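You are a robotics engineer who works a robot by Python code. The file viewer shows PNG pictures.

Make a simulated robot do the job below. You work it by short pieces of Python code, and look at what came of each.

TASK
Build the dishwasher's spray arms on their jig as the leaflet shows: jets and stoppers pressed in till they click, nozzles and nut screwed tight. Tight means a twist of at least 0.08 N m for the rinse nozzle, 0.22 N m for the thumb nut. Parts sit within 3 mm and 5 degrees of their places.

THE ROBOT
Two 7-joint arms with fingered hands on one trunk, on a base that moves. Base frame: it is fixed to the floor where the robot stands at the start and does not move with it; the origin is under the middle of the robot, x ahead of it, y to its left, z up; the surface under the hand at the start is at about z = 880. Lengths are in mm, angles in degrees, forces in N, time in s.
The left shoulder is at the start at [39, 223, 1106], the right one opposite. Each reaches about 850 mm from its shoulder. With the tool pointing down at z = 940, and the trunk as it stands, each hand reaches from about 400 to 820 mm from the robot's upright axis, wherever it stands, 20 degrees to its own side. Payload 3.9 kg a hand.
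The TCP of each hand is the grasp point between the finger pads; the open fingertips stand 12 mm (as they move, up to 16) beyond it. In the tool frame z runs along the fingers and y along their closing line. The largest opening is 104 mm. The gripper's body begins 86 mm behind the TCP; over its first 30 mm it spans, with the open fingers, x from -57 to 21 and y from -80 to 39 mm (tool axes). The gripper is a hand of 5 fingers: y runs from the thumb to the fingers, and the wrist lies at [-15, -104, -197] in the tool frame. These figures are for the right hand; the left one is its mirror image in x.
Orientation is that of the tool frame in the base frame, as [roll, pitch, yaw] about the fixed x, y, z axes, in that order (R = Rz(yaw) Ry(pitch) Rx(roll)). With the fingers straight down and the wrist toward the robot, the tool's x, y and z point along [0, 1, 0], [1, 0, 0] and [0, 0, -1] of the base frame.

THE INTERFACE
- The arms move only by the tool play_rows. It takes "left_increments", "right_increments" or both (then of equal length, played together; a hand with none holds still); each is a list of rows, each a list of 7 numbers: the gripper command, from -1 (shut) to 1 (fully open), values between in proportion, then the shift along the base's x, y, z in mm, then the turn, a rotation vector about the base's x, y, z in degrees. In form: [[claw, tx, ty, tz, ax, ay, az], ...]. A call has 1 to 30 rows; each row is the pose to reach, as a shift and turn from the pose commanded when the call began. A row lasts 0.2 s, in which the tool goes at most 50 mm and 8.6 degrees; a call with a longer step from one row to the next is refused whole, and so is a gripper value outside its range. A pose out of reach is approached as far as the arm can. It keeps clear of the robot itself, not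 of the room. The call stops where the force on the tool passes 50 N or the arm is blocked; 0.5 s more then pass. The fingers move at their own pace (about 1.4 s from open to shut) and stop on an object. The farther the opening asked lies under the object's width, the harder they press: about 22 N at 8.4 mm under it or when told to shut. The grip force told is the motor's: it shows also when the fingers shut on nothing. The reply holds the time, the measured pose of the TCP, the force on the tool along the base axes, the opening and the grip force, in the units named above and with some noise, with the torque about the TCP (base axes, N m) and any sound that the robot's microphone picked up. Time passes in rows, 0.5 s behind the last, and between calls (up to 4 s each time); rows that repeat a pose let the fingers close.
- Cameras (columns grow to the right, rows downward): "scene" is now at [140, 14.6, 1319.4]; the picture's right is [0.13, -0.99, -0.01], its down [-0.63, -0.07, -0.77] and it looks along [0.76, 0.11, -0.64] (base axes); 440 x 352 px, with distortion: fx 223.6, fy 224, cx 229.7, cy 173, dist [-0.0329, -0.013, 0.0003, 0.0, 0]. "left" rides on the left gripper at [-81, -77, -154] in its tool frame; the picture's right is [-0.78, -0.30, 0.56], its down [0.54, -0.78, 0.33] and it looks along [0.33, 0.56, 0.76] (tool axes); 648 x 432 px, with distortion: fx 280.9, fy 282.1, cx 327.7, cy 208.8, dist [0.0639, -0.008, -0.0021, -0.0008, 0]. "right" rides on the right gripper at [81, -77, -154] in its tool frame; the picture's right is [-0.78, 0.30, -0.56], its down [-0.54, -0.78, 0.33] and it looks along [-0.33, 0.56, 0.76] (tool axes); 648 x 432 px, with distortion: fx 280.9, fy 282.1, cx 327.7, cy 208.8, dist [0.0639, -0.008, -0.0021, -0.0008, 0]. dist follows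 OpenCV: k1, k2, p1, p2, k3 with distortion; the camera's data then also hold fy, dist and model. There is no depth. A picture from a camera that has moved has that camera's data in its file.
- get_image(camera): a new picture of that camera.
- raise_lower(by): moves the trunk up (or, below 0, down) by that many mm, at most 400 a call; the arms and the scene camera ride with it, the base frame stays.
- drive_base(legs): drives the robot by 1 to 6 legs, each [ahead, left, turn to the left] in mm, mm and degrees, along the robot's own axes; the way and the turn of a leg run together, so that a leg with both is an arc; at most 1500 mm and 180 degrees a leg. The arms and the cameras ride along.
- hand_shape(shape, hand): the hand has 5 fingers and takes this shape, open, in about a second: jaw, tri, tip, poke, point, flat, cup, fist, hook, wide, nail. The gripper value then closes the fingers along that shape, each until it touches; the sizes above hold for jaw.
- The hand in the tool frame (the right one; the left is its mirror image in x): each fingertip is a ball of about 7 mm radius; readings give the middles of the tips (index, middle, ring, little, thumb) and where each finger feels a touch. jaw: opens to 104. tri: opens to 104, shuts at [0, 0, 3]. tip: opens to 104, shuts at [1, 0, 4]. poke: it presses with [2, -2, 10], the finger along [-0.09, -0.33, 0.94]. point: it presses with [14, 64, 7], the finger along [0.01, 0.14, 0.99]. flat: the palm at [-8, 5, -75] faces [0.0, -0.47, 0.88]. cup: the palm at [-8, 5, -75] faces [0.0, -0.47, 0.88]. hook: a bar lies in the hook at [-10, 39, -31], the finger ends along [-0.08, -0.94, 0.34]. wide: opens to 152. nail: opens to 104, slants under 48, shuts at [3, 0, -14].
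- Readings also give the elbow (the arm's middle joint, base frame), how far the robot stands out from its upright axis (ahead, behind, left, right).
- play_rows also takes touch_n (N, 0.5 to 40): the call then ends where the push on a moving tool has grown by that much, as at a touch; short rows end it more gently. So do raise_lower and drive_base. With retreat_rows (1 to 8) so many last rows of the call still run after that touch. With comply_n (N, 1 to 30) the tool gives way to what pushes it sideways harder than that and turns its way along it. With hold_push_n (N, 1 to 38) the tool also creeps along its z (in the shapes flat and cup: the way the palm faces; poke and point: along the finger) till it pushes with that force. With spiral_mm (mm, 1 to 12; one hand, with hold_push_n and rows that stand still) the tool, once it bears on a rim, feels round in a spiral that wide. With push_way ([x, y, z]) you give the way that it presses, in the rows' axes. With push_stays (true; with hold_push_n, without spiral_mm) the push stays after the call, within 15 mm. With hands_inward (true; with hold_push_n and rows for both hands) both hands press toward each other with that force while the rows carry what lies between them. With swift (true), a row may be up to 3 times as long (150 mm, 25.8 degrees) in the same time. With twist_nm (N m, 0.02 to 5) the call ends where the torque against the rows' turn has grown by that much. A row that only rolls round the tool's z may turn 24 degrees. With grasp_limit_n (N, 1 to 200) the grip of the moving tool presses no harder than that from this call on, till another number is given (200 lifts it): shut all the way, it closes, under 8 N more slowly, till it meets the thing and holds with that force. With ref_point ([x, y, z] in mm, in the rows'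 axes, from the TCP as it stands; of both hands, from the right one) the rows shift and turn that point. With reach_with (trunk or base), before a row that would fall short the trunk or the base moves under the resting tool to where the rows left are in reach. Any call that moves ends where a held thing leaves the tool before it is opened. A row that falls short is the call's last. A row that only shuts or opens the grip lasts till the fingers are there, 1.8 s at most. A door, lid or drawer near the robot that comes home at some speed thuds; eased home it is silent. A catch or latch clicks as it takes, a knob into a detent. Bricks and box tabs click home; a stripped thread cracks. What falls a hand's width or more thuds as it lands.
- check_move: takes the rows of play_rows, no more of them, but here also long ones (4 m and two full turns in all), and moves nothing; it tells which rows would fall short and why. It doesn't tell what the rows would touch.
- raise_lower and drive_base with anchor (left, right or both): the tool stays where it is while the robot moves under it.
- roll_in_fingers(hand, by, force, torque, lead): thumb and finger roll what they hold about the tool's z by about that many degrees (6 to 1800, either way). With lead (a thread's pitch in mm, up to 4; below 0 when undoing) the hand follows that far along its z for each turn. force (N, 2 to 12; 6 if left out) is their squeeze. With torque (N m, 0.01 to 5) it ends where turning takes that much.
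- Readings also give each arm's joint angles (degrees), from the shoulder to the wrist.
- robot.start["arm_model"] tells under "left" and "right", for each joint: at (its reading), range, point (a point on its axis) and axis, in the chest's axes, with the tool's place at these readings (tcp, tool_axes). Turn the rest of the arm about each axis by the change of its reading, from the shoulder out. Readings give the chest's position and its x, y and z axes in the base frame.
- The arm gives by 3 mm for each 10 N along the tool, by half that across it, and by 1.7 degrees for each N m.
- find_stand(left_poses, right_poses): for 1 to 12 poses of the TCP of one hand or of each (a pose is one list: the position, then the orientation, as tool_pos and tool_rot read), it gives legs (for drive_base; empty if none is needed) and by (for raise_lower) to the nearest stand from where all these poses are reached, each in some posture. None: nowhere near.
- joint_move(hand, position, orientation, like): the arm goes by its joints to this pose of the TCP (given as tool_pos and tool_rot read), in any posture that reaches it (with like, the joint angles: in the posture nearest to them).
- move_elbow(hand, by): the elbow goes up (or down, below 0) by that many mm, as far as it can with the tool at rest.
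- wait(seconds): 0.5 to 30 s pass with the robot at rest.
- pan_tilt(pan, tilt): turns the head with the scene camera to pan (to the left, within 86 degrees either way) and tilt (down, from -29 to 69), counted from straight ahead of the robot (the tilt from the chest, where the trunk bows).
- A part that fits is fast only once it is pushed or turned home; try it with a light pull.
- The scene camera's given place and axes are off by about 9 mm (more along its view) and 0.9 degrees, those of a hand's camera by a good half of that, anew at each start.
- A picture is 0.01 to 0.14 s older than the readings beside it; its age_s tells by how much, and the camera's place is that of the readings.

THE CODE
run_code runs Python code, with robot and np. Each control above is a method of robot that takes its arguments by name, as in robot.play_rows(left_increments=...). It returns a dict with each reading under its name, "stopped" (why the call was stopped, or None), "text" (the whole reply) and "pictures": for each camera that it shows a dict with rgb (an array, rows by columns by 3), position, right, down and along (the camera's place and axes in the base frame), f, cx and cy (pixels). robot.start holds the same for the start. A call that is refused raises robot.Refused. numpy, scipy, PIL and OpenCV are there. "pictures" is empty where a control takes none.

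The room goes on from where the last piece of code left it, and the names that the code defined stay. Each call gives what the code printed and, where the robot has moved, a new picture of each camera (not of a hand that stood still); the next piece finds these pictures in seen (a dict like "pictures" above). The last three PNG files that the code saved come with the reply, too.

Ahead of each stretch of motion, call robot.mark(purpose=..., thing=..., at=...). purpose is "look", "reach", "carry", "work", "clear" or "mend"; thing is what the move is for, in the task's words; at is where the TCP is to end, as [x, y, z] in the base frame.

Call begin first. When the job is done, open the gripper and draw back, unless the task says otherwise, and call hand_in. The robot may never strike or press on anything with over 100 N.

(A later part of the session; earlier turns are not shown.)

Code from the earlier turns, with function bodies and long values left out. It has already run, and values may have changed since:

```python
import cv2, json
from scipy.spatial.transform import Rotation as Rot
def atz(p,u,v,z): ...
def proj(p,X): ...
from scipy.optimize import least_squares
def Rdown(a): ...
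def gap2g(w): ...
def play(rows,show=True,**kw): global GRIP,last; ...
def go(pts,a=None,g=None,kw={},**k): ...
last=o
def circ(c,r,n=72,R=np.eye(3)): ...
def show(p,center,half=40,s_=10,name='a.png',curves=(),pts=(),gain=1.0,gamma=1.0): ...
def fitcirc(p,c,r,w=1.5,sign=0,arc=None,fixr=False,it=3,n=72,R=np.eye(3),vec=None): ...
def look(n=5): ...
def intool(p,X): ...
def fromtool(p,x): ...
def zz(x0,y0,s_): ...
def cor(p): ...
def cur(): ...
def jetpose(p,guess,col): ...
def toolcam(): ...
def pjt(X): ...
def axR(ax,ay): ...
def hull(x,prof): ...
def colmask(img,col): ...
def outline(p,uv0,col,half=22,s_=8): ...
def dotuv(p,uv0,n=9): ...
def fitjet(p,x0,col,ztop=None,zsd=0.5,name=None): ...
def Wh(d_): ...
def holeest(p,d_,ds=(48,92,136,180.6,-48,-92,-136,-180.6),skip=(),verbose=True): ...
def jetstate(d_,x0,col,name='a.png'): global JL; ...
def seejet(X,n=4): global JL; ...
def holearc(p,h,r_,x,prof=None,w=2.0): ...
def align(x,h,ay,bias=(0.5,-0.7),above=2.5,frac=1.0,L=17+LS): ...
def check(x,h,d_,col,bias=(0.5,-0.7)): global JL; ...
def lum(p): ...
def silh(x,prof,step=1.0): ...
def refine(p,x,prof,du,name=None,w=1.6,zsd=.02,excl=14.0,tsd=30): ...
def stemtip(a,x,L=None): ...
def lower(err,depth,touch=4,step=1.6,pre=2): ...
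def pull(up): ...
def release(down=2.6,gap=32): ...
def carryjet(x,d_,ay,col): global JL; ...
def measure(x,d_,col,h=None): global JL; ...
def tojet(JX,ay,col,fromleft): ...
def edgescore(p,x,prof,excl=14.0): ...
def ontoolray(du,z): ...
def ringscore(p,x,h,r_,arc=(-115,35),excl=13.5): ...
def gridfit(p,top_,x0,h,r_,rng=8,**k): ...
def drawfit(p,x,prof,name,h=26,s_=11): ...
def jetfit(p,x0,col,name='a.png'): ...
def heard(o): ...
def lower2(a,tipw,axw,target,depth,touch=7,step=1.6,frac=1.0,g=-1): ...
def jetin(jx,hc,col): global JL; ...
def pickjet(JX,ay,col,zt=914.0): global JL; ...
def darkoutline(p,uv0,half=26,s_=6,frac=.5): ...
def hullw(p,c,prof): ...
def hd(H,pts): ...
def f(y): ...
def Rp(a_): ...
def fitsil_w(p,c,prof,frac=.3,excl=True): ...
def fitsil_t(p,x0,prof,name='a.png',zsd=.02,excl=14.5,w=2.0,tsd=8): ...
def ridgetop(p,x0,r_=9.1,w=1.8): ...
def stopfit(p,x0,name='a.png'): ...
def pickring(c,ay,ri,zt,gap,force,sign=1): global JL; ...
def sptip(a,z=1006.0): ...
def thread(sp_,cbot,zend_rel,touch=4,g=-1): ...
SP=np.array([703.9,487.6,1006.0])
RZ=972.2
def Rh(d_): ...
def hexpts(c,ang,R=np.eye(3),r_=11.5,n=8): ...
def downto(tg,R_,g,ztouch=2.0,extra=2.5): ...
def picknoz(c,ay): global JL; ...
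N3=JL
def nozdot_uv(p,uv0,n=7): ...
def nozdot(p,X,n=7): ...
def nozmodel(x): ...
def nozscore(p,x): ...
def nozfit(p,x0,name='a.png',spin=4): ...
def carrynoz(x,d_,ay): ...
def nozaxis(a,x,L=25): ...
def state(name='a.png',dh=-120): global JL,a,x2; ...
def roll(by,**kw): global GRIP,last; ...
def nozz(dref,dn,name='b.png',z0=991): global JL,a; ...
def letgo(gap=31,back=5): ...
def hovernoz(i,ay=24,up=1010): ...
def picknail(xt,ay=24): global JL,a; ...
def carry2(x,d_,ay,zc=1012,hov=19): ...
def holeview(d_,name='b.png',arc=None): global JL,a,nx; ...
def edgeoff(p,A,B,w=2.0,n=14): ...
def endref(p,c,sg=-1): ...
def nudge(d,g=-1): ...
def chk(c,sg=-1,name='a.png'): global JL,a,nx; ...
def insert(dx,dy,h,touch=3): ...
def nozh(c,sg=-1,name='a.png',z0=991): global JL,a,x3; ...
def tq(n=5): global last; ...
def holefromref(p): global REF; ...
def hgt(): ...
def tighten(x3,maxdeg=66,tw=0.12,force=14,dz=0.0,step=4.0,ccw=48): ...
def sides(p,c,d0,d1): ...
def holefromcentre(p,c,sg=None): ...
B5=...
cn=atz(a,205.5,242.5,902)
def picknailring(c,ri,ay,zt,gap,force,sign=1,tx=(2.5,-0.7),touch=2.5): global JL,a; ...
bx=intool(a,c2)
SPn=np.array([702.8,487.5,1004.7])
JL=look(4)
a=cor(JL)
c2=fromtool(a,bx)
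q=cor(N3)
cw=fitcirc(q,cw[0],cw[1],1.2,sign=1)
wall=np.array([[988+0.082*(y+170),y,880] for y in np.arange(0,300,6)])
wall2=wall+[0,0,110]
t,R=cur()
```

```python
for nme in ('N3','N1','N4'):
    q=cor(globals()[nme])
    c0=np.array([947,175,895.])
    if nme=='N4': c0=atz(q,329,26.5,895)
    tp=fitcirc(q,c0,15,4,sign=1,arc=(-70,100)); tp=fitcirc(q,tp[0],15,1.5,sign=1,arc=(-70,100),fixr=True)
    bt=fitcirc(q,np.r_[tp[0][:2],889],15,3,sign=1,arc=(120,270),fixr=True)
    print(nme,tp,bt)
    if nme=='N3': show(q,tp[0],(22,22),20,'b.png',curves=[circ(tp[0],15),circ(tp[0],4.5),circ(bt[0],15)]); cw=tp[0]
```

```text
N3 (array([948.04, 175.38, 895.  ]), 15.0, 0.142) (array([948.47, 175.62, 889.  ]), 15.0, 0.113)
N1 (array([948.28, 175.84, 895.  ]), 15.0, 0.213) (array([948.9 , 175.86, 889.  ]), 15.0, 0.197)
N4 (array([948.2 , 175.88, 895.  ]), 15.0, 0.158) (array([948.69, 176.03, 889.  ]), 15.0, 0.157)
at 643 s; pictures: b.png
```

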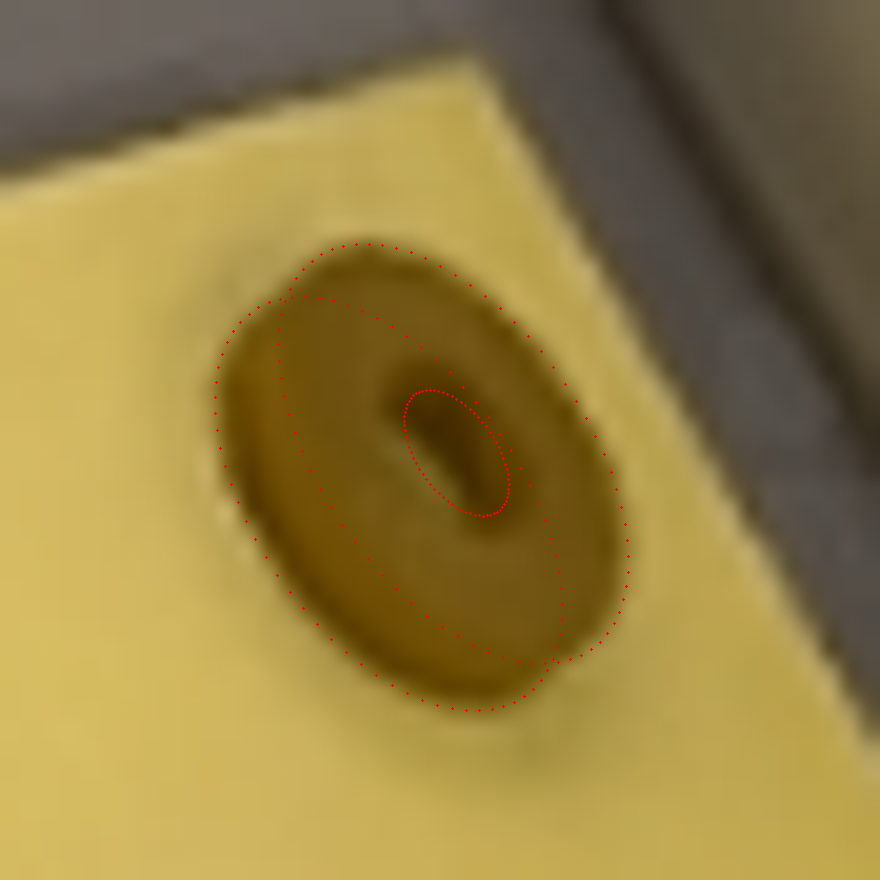

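```python
cw=np.array([948.3,175.7,894.8])
robot.mark(purpose='clear',thing='small white bush',at=[706,485,1020])
play([[gap2g(25),0,0,0.5,0,0,0],[gap2g(31),0,0,2.5,0,0,0],[gap2g(33),0,0,6,0,0,0]],show=False); print(last['right_finger_gap'],last.get('right_touch'),last['right_wrist_force'])
tg=cw-Rdown(10)@np.array([2.0,-0.7,0]); tg[2]=913; t,R=cur()
robot.mark(purpose='reach',thing='brass washer',at=[949,173,883])
o=go([[t[0],t[1],1030],[tg[0]-18,tg[1]+18,1000],tg],10,g=gap2g(40),blend=[20,55],rspan=(.15,.75),gspan=(0,.15),kw=dict())
JL=look(4); a=cor(JL); c2,r2,er=fitcirc(a,cw,6.5,2.5,sign=1); print(a['T'],c2,r2,er,intool(a,c2),fitcirc(a,c2,15,1.5,sign=1,arc=(-100,60)))
show(a,c2,(45,45),10,'a.png',curves=[circ(c2,6.5),circ(c2,15),circ(c2-[0,0,5.8],15)]);
```

```text
33.1 None [0.2, -0.2, 0.1]
time: 648.8 | tool_pos: [948.6, 172.3, 914.5] | tool_rot: [180.0, 0.1, 100.1] | wrist_force: [0.3, -0.5, -0.7] | ft_torque: [0.0, 0.02, 0.01] | finger_gap: 41.4 | gripper_force: 0.2 | shape: nail | fingertips: [[0.3, 26.7, -14.5], [-7.5, -4.4, -48.3], [-24.8, -7.0, -55.6], [-35.7, -8.3, -62.1], [0.4, -27.8, -14.9]] | joint angles: [78.8, 57.0, -59.5, 64.9, 59.5, -66.6, 25.1] | elbow: [588.4, -11.8, 1063.3] | right joints allow a turn about the tool's z of: [80.0, -50.0]
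[948.75 172.82 913.49] [949.4 175.9 894.8] 6.45 0.135 [ 2.94  1.18 18.68] (array([949.52, 175.79, 894.8 ]), 14.91, 0.083)
at 649 s; pictures: scene, right, a.png
```

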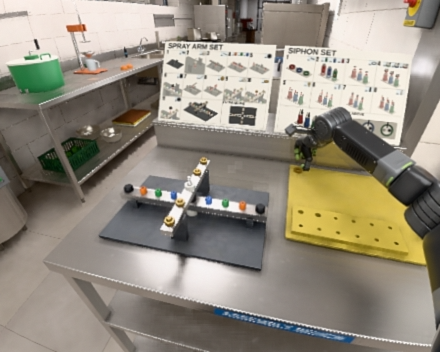

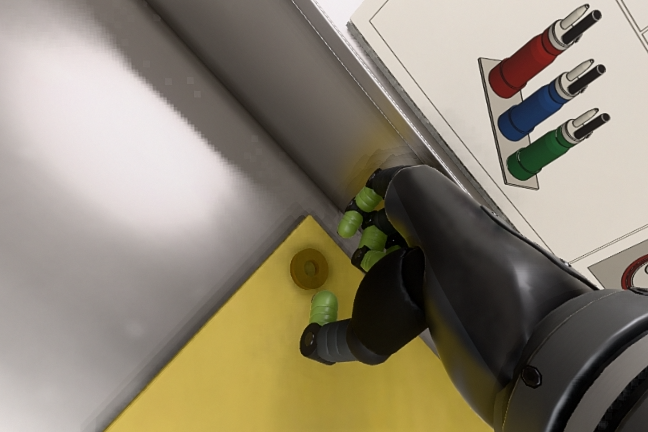

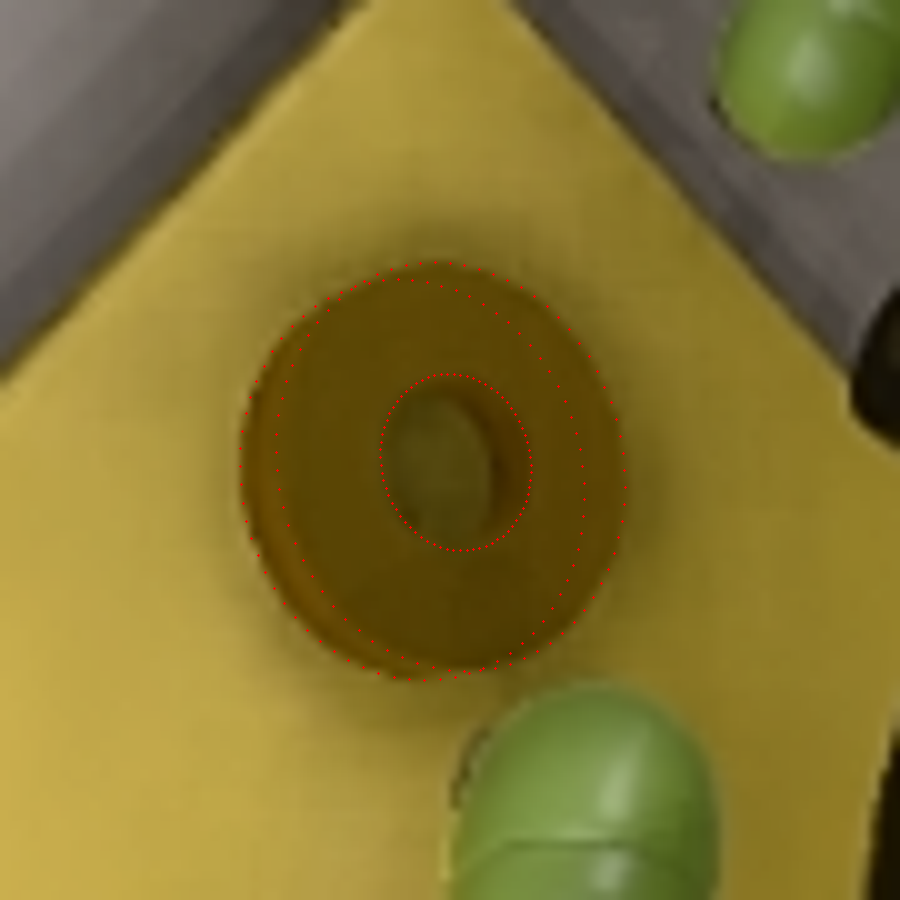

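```python
e=intool(a,c2); t,R=cur(); d=a['TR']@np.array([e[0]-2.0,e[1]+0.6,0]); tg=t+d; tg[2]=882.5
o=downto(tg,Rdown(10),gap2g(40),3,4)
JL=look(4); a=cor(JL); c2,r2,er=fitcirc(a,c2,15,2.5,sign=1,fixr=True); print(a['T'],c2,r2,er,intool(a,c2))
show(a,c2,(45,45),10,'a.png',curves=[circ(c2,6.5),circ(c2,15),circ(c2-[0,0,5.8],15)]);
```

```text
time: 651.5 | tool_pos: [950.5, 172.9, 883.3] | tool_rot: [179.9, 0.1, 99.7] | wrist_force: [0.4, -0.4, 1.2] | ft_torque: [0.04, -0.05, -0.04] | finger_gap: 41.6 | gripper_force: 0.0 | shape: nail | fingertips: [[0.3, 26.7, -14.5], [-7.5, -4.4, -48.3], [-24.8, -7.0, -55.6], [-35.7, -8.3, -62.1], [1.9, -27.8, -15.8]] | touch: [[4.4, 24.0, -7.0], -, -, -, -] | joint angles: [75.5, 56.3, -59.5, 64.0, 58.3, -63.2, 26.4] | elbow: [588.8, -4.7, 1051.5] | right joints allow a turn about the tool's z of: [80.0, -50.0] | stopped in row 10 (right hand): the force on the tool changed by as much as was asked; the commanded pose now lies on the row's line, as far along as the tool got
[950.69 173.6  882.94] [947.59 176.92 894.8 ] 15.0 0.202 [  3.79  -2.48 -11.86]
at 651 s; pictures: scene, right, a.png
```

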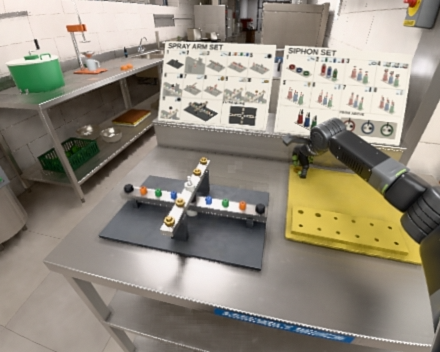

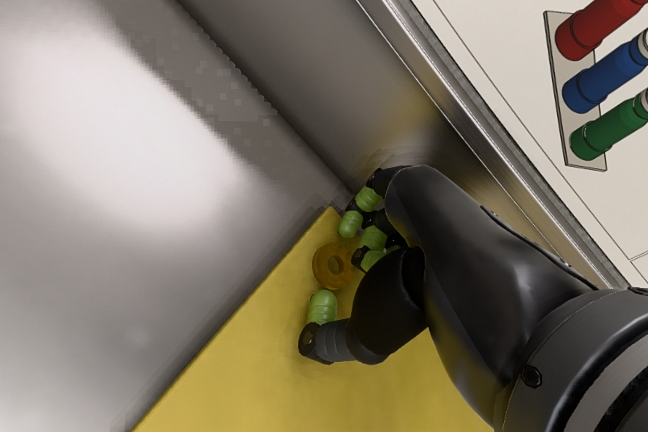

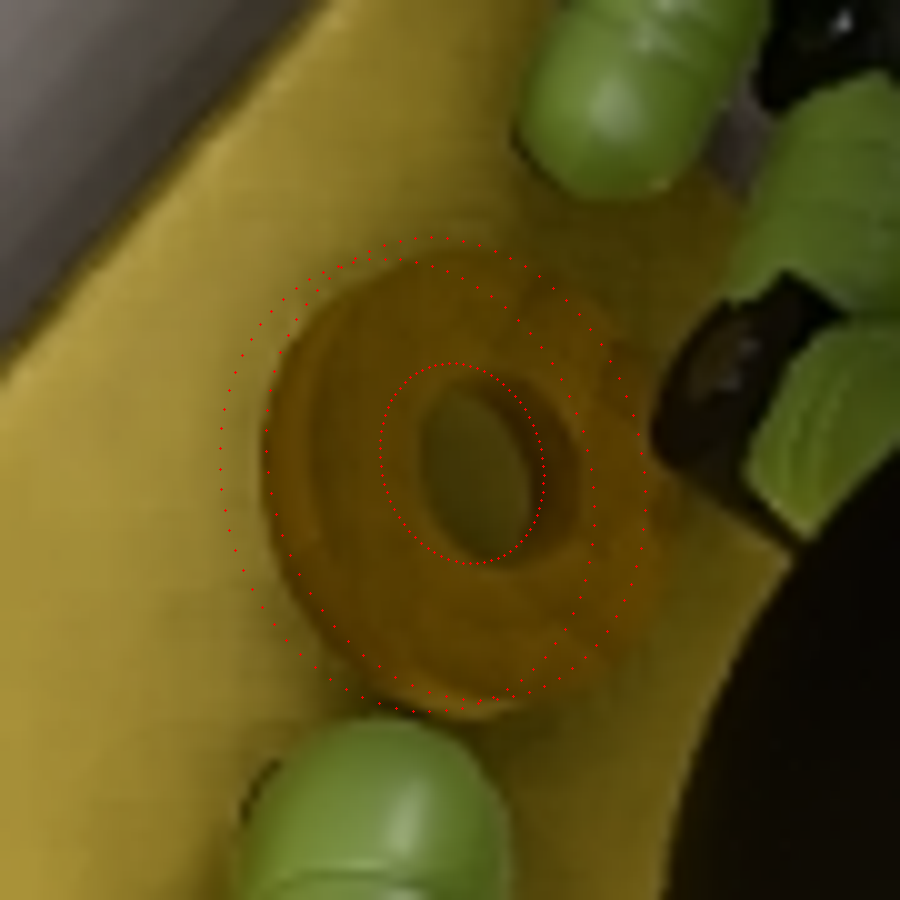

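```python
c3=fromtool(a,np.array([0.8,0.0,-11.86]))
bt=fitcirc(a,c3-[0,0,5.8],15,2.0,sign=1,arc=(70,190),fixr=True); print(bt,intool(a,bt[0]))
hh=fitcirc(a,c3,6.5,1.5,sign=0); print(hh,intool(a,hh[0]))
show(a,c3,(45,45),10,'a.png',curves=[circ(hh[0],6.5),circ(hh[0],15),circ(bt[0],15)],gain=1.6);
```

```text
(array([948.96, 174.35, 889.  ]), 15.0, 0.075) [ 1.03 -1.57 -6.06]
(array([949.04, 174.31, 894.8 ]), 6.5, 0.084) [  0.96  -1.48 -11.86]
at 651 s; pictures: a.png
```

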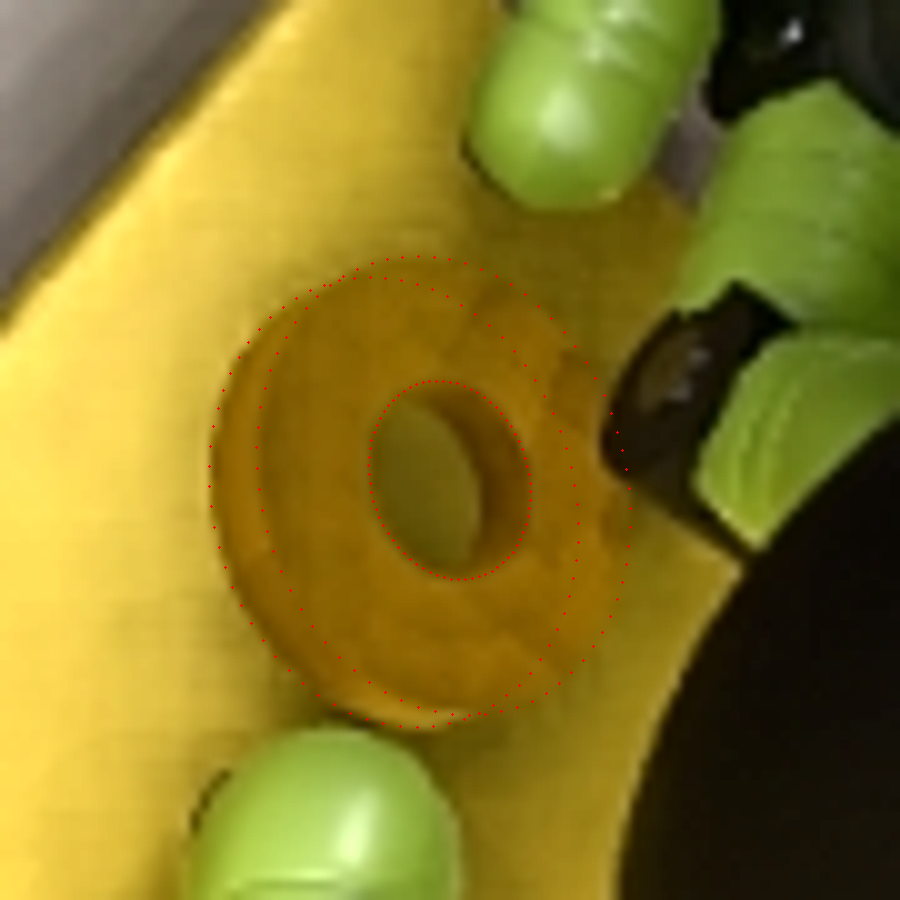

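```python
o=play([[-1,0,0,0,0,0,0]]*3,grasp_limit_n=6,hold_push_n=3)
JL=look(4); a=cor(JL); hh=fitcirc(a,hh[0],6.5,2.5,sign=0); print(a['T'],hh,intool(a,hh[0]))
show(a,hh[0],(45,45),10,'a.png',curves=[circ(hh[0],6.5),circ(hh[0],15),circ(hh[0]-[0,0,5.8],15)],gain=1.6);
```

```text
time: 653.8 | tool_pos: [950.1, 172.9, 883.4] | tool_rot: [179.9, 0.0, 99.7] | wrist_force: [1.4, 0.2, 3.6] | mean force: [-0.31, -0.36, 3.03] | ft_torque: [0.01, -0.02, -0.02] | finger_gap: 22.6 | gripper_force: 5.6 | shape: nail | fingertips: [[2.0, 17.9, -14.4], [-6.9, -2.8, -58.1], [-25.3, -6.3, -64.4], [-36.4, -7.6, -68.4], [2.6, -20.2, -14.8]] | touch: [[-0.1, 13.1, -9.0], -, -, -, [2.0, -14.6, -10.0]] | joint angles: [75.4, 56.3, -59.5, 64.1, 58.3, -63.1, 26.4] | elbow: [589.0, -5.5, 1048.8] | right joints allow a turn about the tool's z of: [80.0, -50.0]
[950.3  173.73 883.38] (array([948.75, 174.96, 894.8 ]), 6.55, 0.163) [  1.47  -1.3  -11.42]
at 654 s; pictures: scene, right, a.png
```

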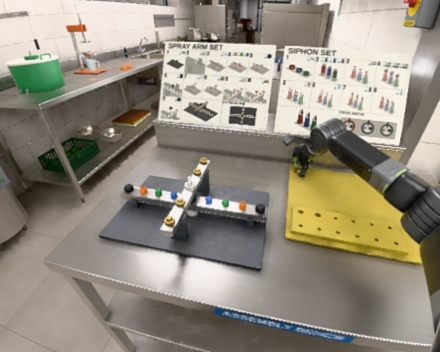

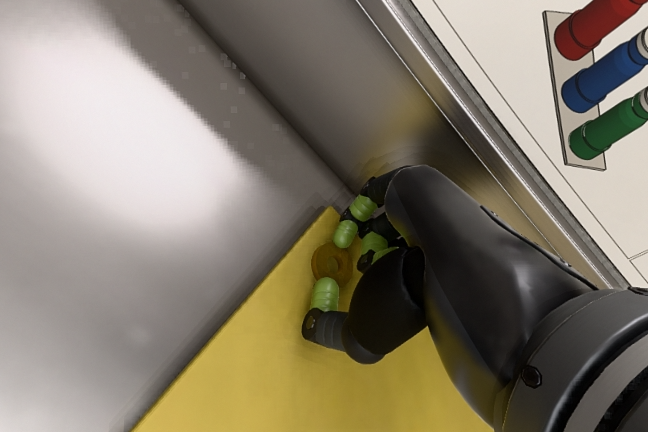

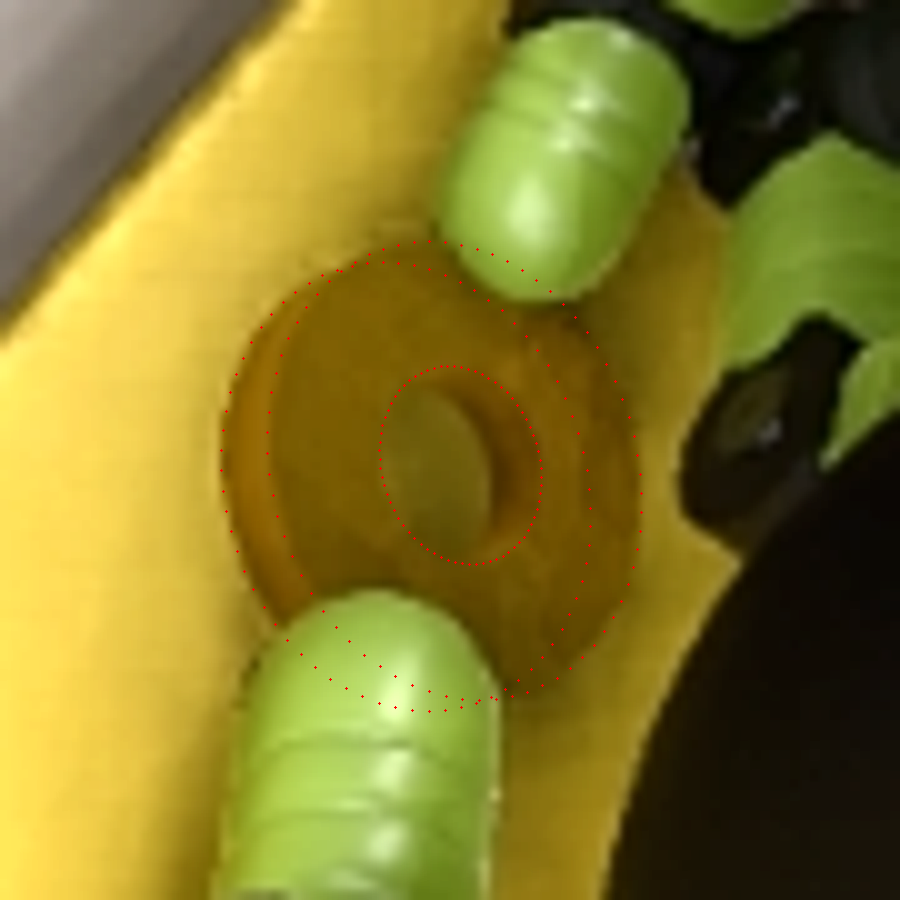

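```python
wx=intool(a,hh[0])
robot.mark(purpose='carry',thing='brass washer',at=[705,486,979])
o=play([[-1,0,0,float(z),0,0,0] for z in (8,16,24)])
JL=look(4); a=cor(JL); hh=fitcirc(a,fromtool(a,wx),6.5,2.5,sign=0); print(a['T'],hh,intool(a,hh[0]))
show(a,hh[0],(45,45),10,'a.png',curves=[circ(hh[0],6.5),circ(hh[0],15),circ(hh[0]-[0,0,5.8],15)],gain=1.6);
```

```text
time: 654.8 | tool_pos: [949.6, 173.7, 904.7] | tool_rot: [-180.0, 0.1, 99.6] | wrist_force: [0.2, -0.5, -0.8] | ft_torque: [0.01, -0.02, 0.02] | finger_gap: 22.1 | gripper_force: 5.7 | shape: nail | fingertips: [[1.2, 18.0, -13.2], [-8.4, -2.1, -59.2], [-25.1, -5.4, -64.8], [-36.6, -6.3, -70.1], [2.6, -20.2, -14.8]] | touch: [[0.2, 13.2, -8.7], -, -, -, [0.9, -14.8, -9.2]] | joint angles: [77.6, 56.3, -58.8, 64.3, 58.5, -66.1, 25.6] | elbow: [589.6, -3.5, 1056.1] | right joints allow a turn about the tool's z of: [80.0, -50.0]
[949.67 174.36 904.79] (array([948.43, 175.84, 916.21]), 6.58, 0.062) [  1.66  -0.96 -11.42]
at 655 s; pictures: scene, right, a.png
```

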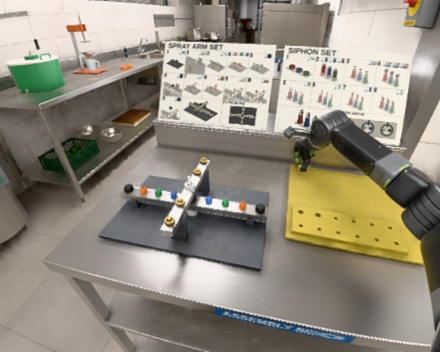

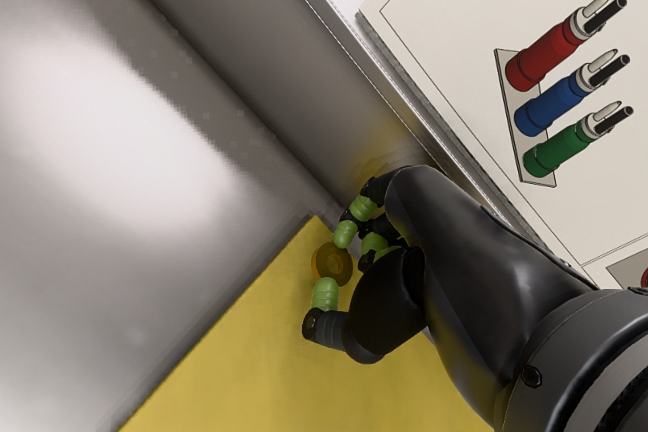

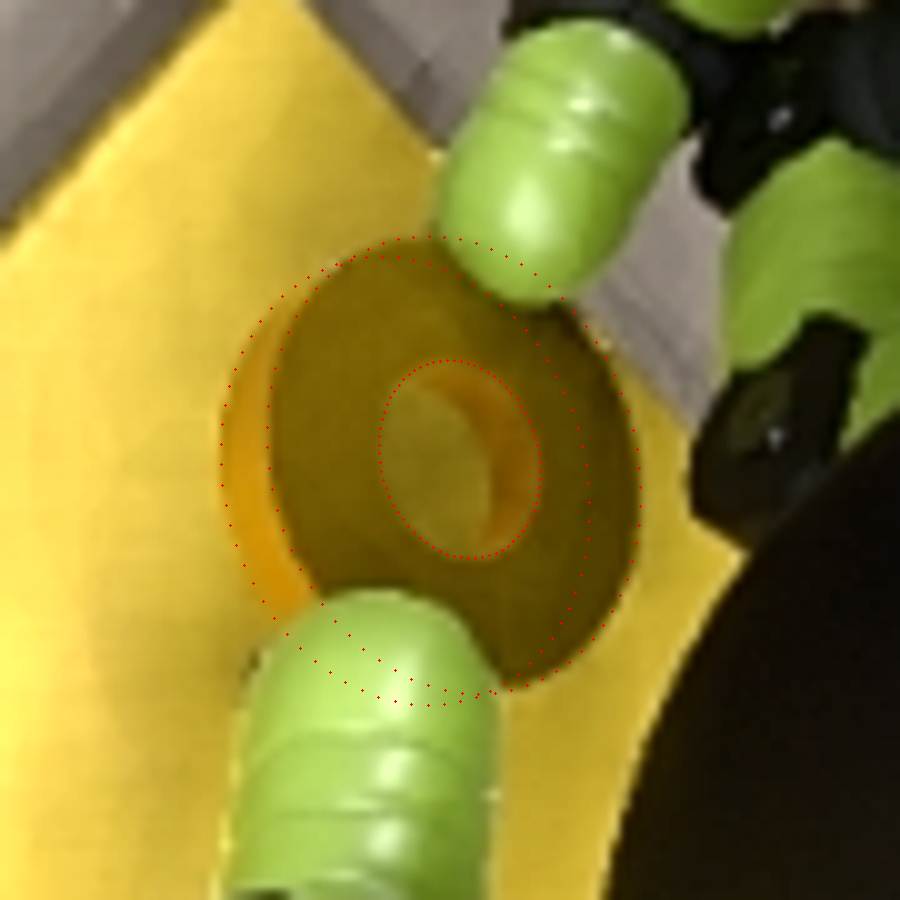

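```python
wx=intool(a,hh[0]); AY=55; SPm=np.array([703.5,487.5,1004.7])
tg=np.r_[SPm[:2],0]-Rdown(AY)@np.r_[wx[:2],0]; tg[2]=1026; t,R=cur()
o=go([[t[0]-30,t[1]+25,1035],[tg[0]+35,tg[1]-45,1035],tg],AY,blend=[70,30],rspan=(.25,.9),vmax=38,acc=12)
JL=look(4); a=cor(JL); c2,r2,er=fitcirc(a,fromtool(a,wx),6.5,2.0,sign=0); wx=intool(a,c2); print(a['T'],c2,wx,r2,er)
tp=fitcirc(a,SPm,3.8,1.8,sign=0,arc=(-110,110),fixr=True); print(tp)
bb=fitcirc(a,np.r_[SPm[:2],984.2],13,1.8,sign=0,arc=(60,300),fixr=True); print(bb)
show(a,np.r_[SP[:2],1000],(50,50),9,'a.png',curves=[circ(c2,6.5),circ(c2,15),circ(c2-[0,0,5.8],15),circ(tp[0],3.8),circ(bb[0],13)]);
```

```text
time: 659.3 | tool_pos: [706.0, 488.9, 1026.8] | tool_rot: [180.0, 0.0, 145.1] | wrist_force: [1.1, -0.2, 0.7] | ft_torque: [0.0, 0.0, 0.01] | finger_gap: 21.6 | gripper_force: 6.2 | shape: nail | fingertips: [[1.2, 18.0, -13.2], [-8.4, -2.1, -59.2], [-25.0, -4.7, -65.6], [-36.6, -6.3, -70.1], [0.9, -19.8, -13.9]] | touch: [[-0.5, 12.9, -7.4], -, -, -, [-0.1, -14.8, -8.4]] | joint angles: [89.8, 33.6, -59.8, 93.1, 67.7, -84.5, 28.0] | elbow: [621.0, 124.5, 1090.2] | right joints allow a turn about the tool's z of: [140.0, -100.0]
[ 705.74  487.96 1026.28] [ 701.95  487.23 1037.7 ] [  2.71  -2.77 -11.42] 6.51 0.127
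(array([ 703.77,  487.21, 1004.7 ]), 3.8, 0.111)
(array([704.6 , 487.55, 984.2 ]), 13.0, 0.078)
at 659 s; pictures: scene, right, a.png
```

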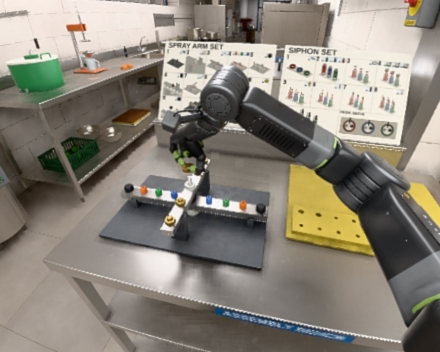

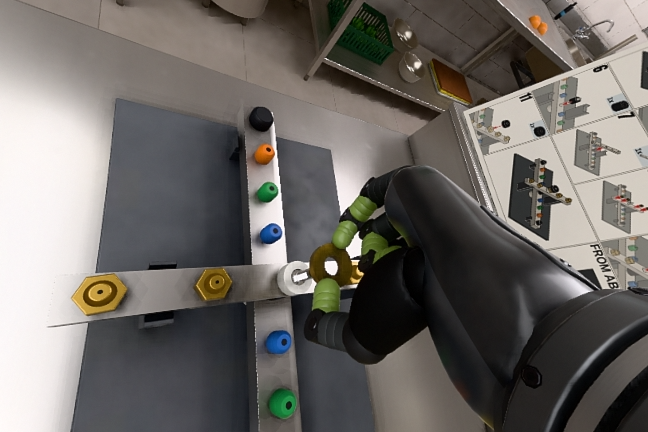

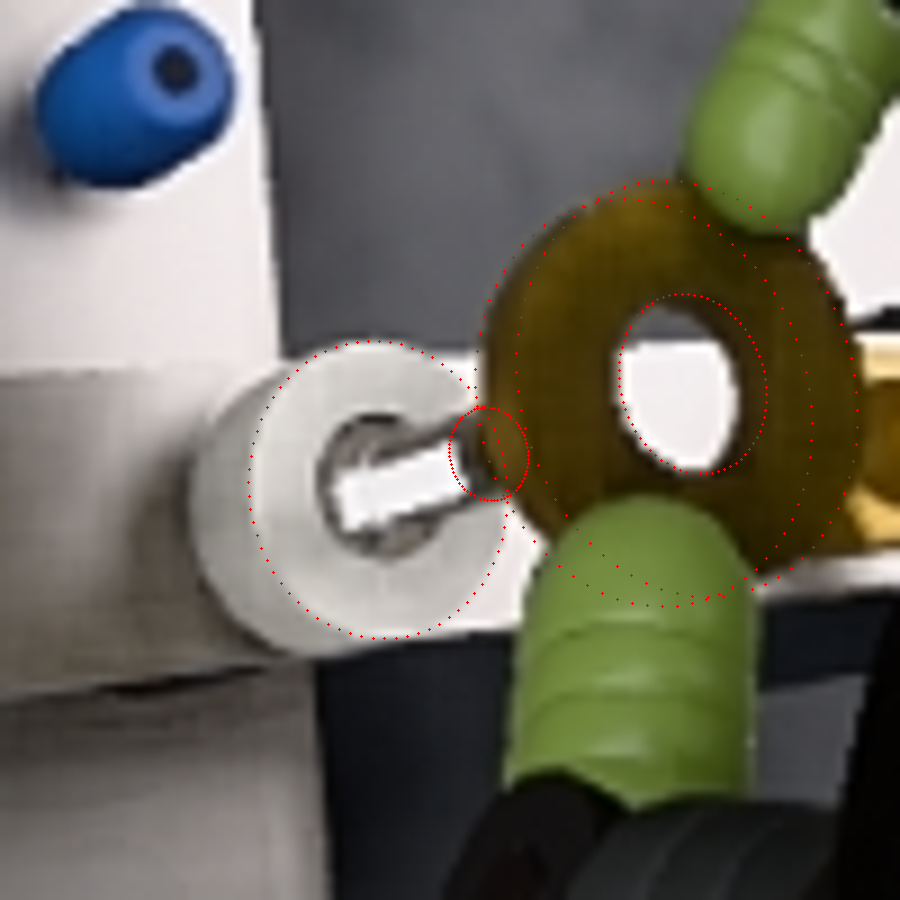

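```python
from scipy.spatial import ConvexHull
def washcurves(x):
    R=axR(x[3],x[4]); t=np.linspace(0,2*np.pi,72,endpoint=False); C=np.stack([np.cos(t),np.sin(t),0*t],1)@R.T
    return x[:3]-R[:,2]*2.9+C*15, x[:3]+R[:,2]*2.9+C*15, x[:3]-R[:,2]*2.9+C*6.5, x[:3]+R[:,2]*2.9+C*6.5
# picked silhouette points from the enlarged picture
u0,v0=proj(a,np.r_[SP[:2],1000])[0]; u0,v0=int(u0-50),int(v0-50)
f=lambda P:(np.array(P,float)+.5)/9-.5+[u0,v0]
outer=f([(660,180),(600,200),(540,243),(497,310),(483,380),(495,460),(530,520),(820,555),(852,490),(864,420),(852,330),(815,255)])
inner=f([(618,375),(628,330),(668,304),(712,330),(737,385),(733,440),(702,472),(660,458),(628,420)])
def sd(P,poly):
    return np.array([cv2.pointPolygonTest((poly*16).astype('f4'),(float(p[0]*16),float(p[1]*16)),True)/16 for p in P])
def res(x):
    A,B,Ci,Di=[pjt(c) for c in washcurves(x)]; H=np.vstack([A,B]); H=H[ConvexHull(H).vertices]
    return np.r_[sd(outer,H),np.minimum(sd(inner,Ci),sd(inner,Di)),(x[2]+8)*0.3,(x[1]+0.9)*0.4]
r=least_squares(res,[1.5,-1,-8,0.1,0.1],diff_step=1e-2,x_scale=[1,1,1,5,5]); xw=r.x; print(xw,np.round(r.fun,2))
im=show(a,np.r_[SP[:2],1000],(50,50),9,'a.png',curves=[np.array([fromtool(a,p) for p in c]) for c in washcurves(xw)],gamma=.6)
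print(fromtool(a,xw[:3]))
```

```text
[ 1.04 -1.33 -6.59 -4.39  4.1 ] [-0.27 -0.21  0.33  0.31  0.15  0.06  0.41 -0.89  0.21  0.68  0.67  0.28 -0.31 -0.37 -0.53 -0.4  -0.21 -0.47 -0.08 -0.18 -0.3   0.42 -0.17]
[ 704.14  487.46 1032.87]
at 659 s; pictures: a.png
```

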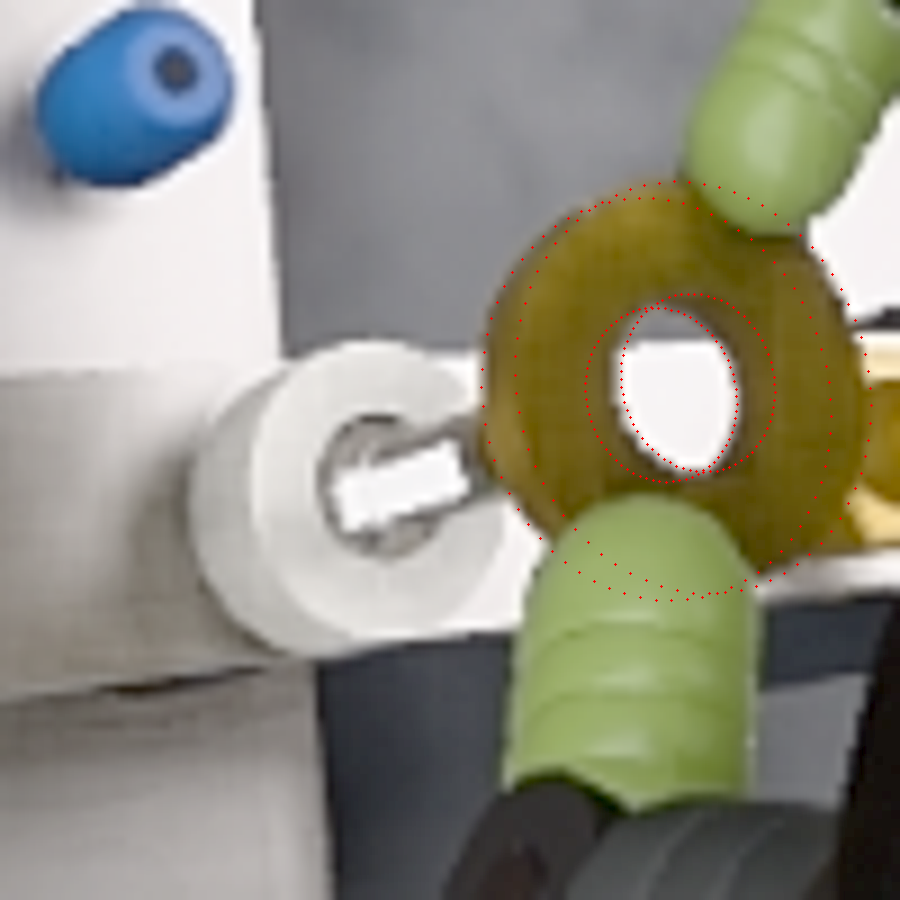

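```python
rows=[[-1,0.1,-0.6,float(z),0,0,0] for z in list(np.arange(-5,-41,-5))+[-43,-45,-47,-49]]
o=play(rows,touch_n=2.2)
JL=look(4); a=cor(JL); print(a['T'])
cc=np.array([704.0,487.5,990.0])
show(a,cc,(45,45),10,'a.png',curves=[circ(cc,6.5),circ(cc,15),circ(cc-[0,0,5.8],15)],gamma=.7);
```

```text
time: 662.0 | tool_pos: [707.4, 486.6, 984.6] | tool_rot: [180.0, 0.0, 145.1] | wrist_force: [-1.2, 0.2, 0.1] | ft_torque: [0.02, 0.0, -0.02] | finger_gap: 21.6 | gripper_force: 5.9 | shape: nail | fingertips: [[2.9, 16.7, -12.1], [-8.4, -2.1, -59.2], [-25.0, -4.7, -65.6], [-36.6, -6.3, -70.1], [1.3, -20.9, -13.8]] | touch: [[-0.2, 13.3, -9.5], -, -, -, [0.1, -15.0, -8.8]] | joint angles: [85.0, 34.9, -60.9, 95.2, 64.6, -80.9, 28.5] | elbow: [617.9, 116.6, 1065.0] | right joints allow a turn about the tool's z of: [150.0, -110.0] | stopped in row 11 (right hand): the force on the tool changed by as much as was asked; the commanded pose now lies on the row's line, as far along as the tool got
[706.83 486.95 984.47]
at 662 s; pictures: scene, right, a.png
```

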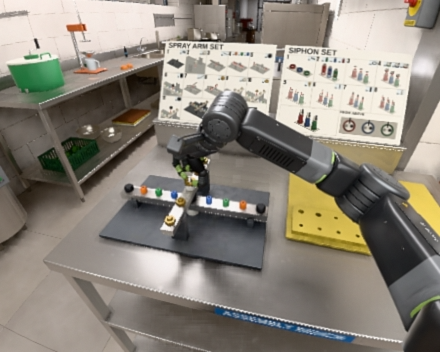

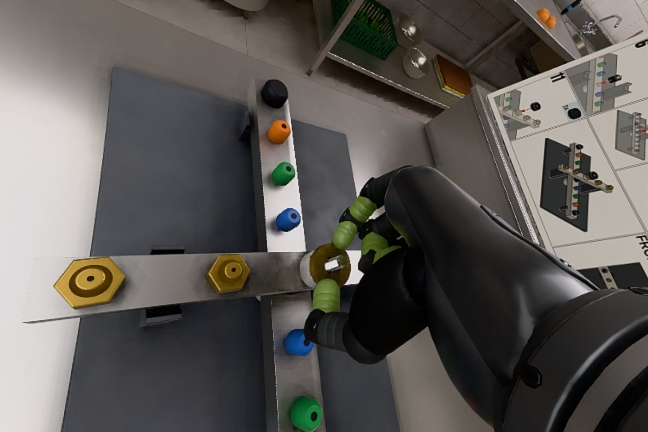

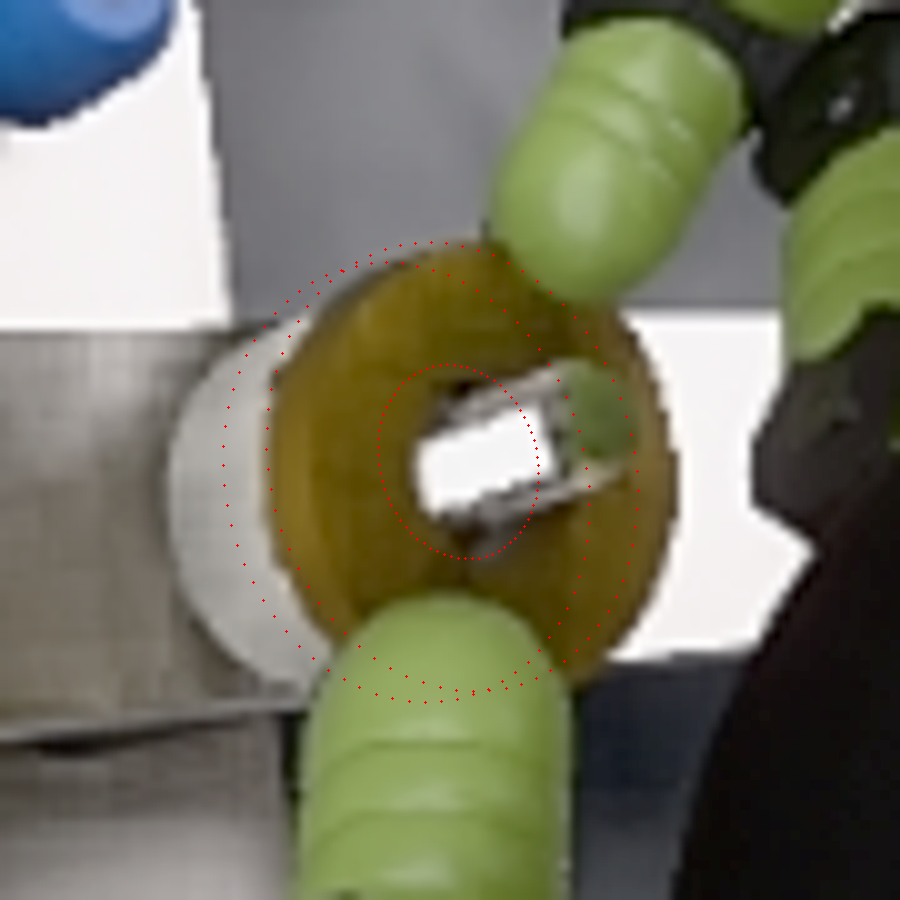

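```python
o=play([[-1,-0.9,0.1,0,0,0,0]]+[[-1,-1.6,0.2,0,0,0,0]]*8,hold_push_n=2)
JL=look(4); a=cor(JL); print(a['T'])
show(a,cc,(45,45),10,'a.png',curves=[circ(cc,6.5),circ(cc,15),circ(cc-[0,0,5.8],15),circ(cc-[0,0,17.8],13)],gamma=.7);
```

```text
time: 663.9 | tool_pos: [706.0, 485.3, 982.0] | tool_rot: [180.0, 0.0, 145.1] | wrist_force: [-0.1, -0.2, 2.2] | mean force: [-0.08, -0.19, 0.87] | ft_torque: [-0.03, 0.02, 0.01] | finger_gap: 21.3 | gripper_force: 6.3 | shape: nail | fingertips: [[2.9, 17.8, -13.8], [-8.4, -2.1, -59.2], [-25.0, -4.7, -65.6], [-36.6, -6.3, -70.1], [1.9, -21.8, -13.9]] | touch: [[-0.8, 13.0, -9.1], -, -, -, [-0.1, -15.2, -7.9]] | joint angles: [84.7, 35.0, -61.0, 95.6, 64.4, -80.8, 28.8] | elbow: [618.9, 118.1, 1060.8] | right joints allow a turn about the tool's z of: [150.0, -110.0]
[705.74 485.87 981.88]
at 664 s; pictures: scene, a.png
```

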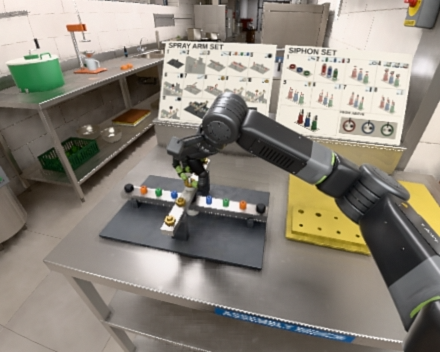

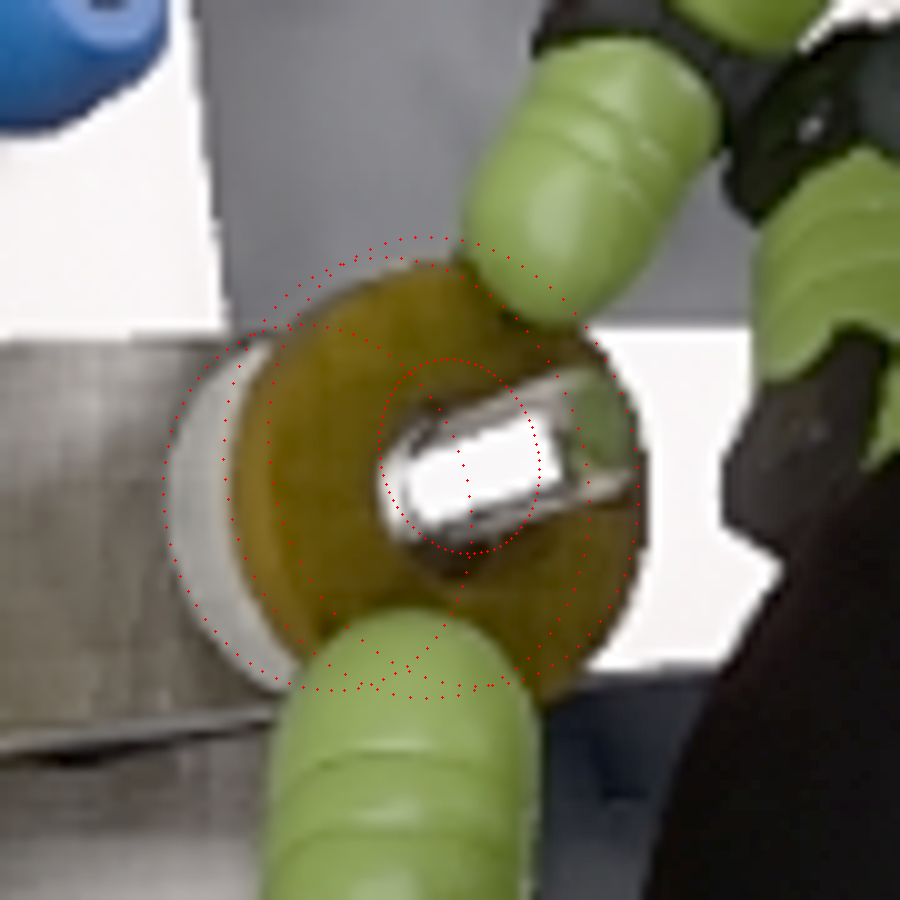

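```python
bb=fitcirc(a,np.array([704,486.8,RZ]),13,1.8,sign=0,arc=(130,250),fixr=True); print('bush bottom',bb)
wt=fitcirc(a,np.array([704,486.2,990.]),15,1.8,sign=0,arc=(-45,35),fixr=True); print('washer top',wt)
wb=fitcirc(a,np.array([704,486.2,984.2]),15,1.8,sign=0,arc=(95,215),fixr=True); print('washer bottom',wb)
tp=fitcirc(a,np.array([703.7,487,1004.7]),3.8,1.5,sign=0,arc=(-110,110),fixr=True); print('tip',tp)
show(a,cc,(32,32),14,'a.png',curves=[circ(wt[0],6.5),circ(wt[0],15),circ(wb[0],15),circ(bb[0],13),circ(tp[0],3.8)],gamma=.7);
```

```text
bush bottom (array([704.11, 486.53, 972.2 ]), 13.0, 0.074)
washer top (array([704.81, 486.55, 990.  ]), 15.0, 0.102)
washer bottom (array([703.82, 485.5 , 984.2 ]), 15.0, 0.107)
tip (array([ 704.06,  486.29, 1004.7 ]), 3.8, 0.139)
at 664 s; pictures: a.png
```

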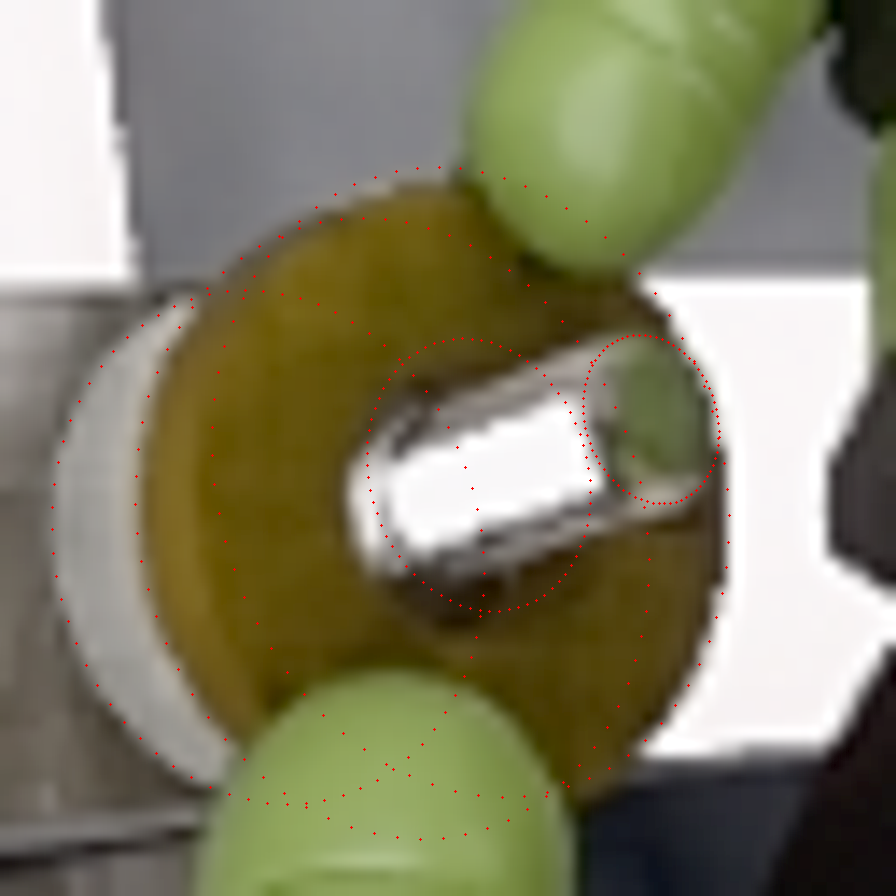

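```python
def gon(c,r,ang,n=8,k=12):
    t=np.radians(ang+360/k*np.arange(k+1)); Vx=np.stack([np.cos(t),np.sin(t),0*t],1)*r
    return np.array(c)+np.vstack([np.linspace(Vx[i],Vx[i+1],n,endpoint=False) for i in range(k)])
q=cor(B5); u0,v0=proj(q,cn)[0]; u0,v0=int(u0-50),int(v0-50); f=lambda P:(np.array(P,float)+.5)/9-.5+[u0,v0]
topv=f([(403,186),(563,206),(683,289),(745,415),(736,548),(657,668),(508,743),(343,741),(197,659),(127,515),(145,362),(254,240)])
botv=f([(98,553),(163,686),(305,770),(470,771)])
for z in (901,902,903,905):
    V_=np.array([atz(q,*p,z) for p in topv]); c=V_.mean(0); d=V_-c; ang=np.degrees(np.arctan2(d[:,1],d[:,0]))
    Bv=np.array([atz(q,*p,889) for p in botv])
    print(z,c,np.linalg.norm(d,axis=1).mean().round(2),np.round(np.mean((ang+5)%30-5),1),np.round((ang+5)%30-5,1),'bottom-top',(Bv-V_[[9,8,7,6]]).mean(0))
for nme in ('B5','B6','N4','N5'):
    q=cor(globals()[nme]); 
    for z in (901,903):
        c,r,e=fitcirc(q,np.array([688.5,-117.7,z]),4.3,2.5,sign=0); print(nme,c,r,e)
```

```text
901 [ 688.53 -118.02  901.  ] 19.5 3.0 [-4.3 25.  -4.7 24.9 -4.3 -4.  24.6 -4.6 -4.2 -4.1 -3.8 -4.7] bottom-top [  0.25   0.08 -12.  ]
902 [ 688.33 -117.75  902.  ] 19.39 3.0 [-4.3 25.  -4.7 24.9 -4.3 -4.  24.6 -4.6 -4.2 -4.1 -3.8 -4.7] bottom-top [  0.38  -0.12 -13.  ]
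903 [ 688.14 -117.49  903.  ] 19.29 3.0 [-4.3 25.  -4.7 24.9 -4.3 -4.  24.6 -4.6 -4.2 -4.1 -3.8 -4.7] bottom-top [  0.51  -0.32 -14.  ]
905 [ 687.76 -116.95  905.  ] 19.07 3.0 [-4.3 25.  -4.7 24.9 -4.3 -4.  24.6 -4.6 -4.2 -4.1 -3.8 -4.7] bottom-top [  0.78  -0.71 -16.  ]
B5 [ 688.51 -117.87  901.  ] 4.87 0.118
B5 [ 688.1  -117.34  903.  ] 4.83 0.137
B6 [ 688.32 -118.34  901.  ] 4.86 0.088
B6 [ 687.88 -117.71  903.  ] 4.8 0.084
N4 [ 688.5  -119.83  901.  ] 4.53 0.111
N4 [ 687.59 -118.39  903.  ] 4.49 0.13
N5 [ 689.74 -121.73  901.  ] 4.57 0.13
N5 [ 688.59 -119.94  903.  ] 4.51 0.133
at 664 s; pictures: none, as the robot has not moved
```

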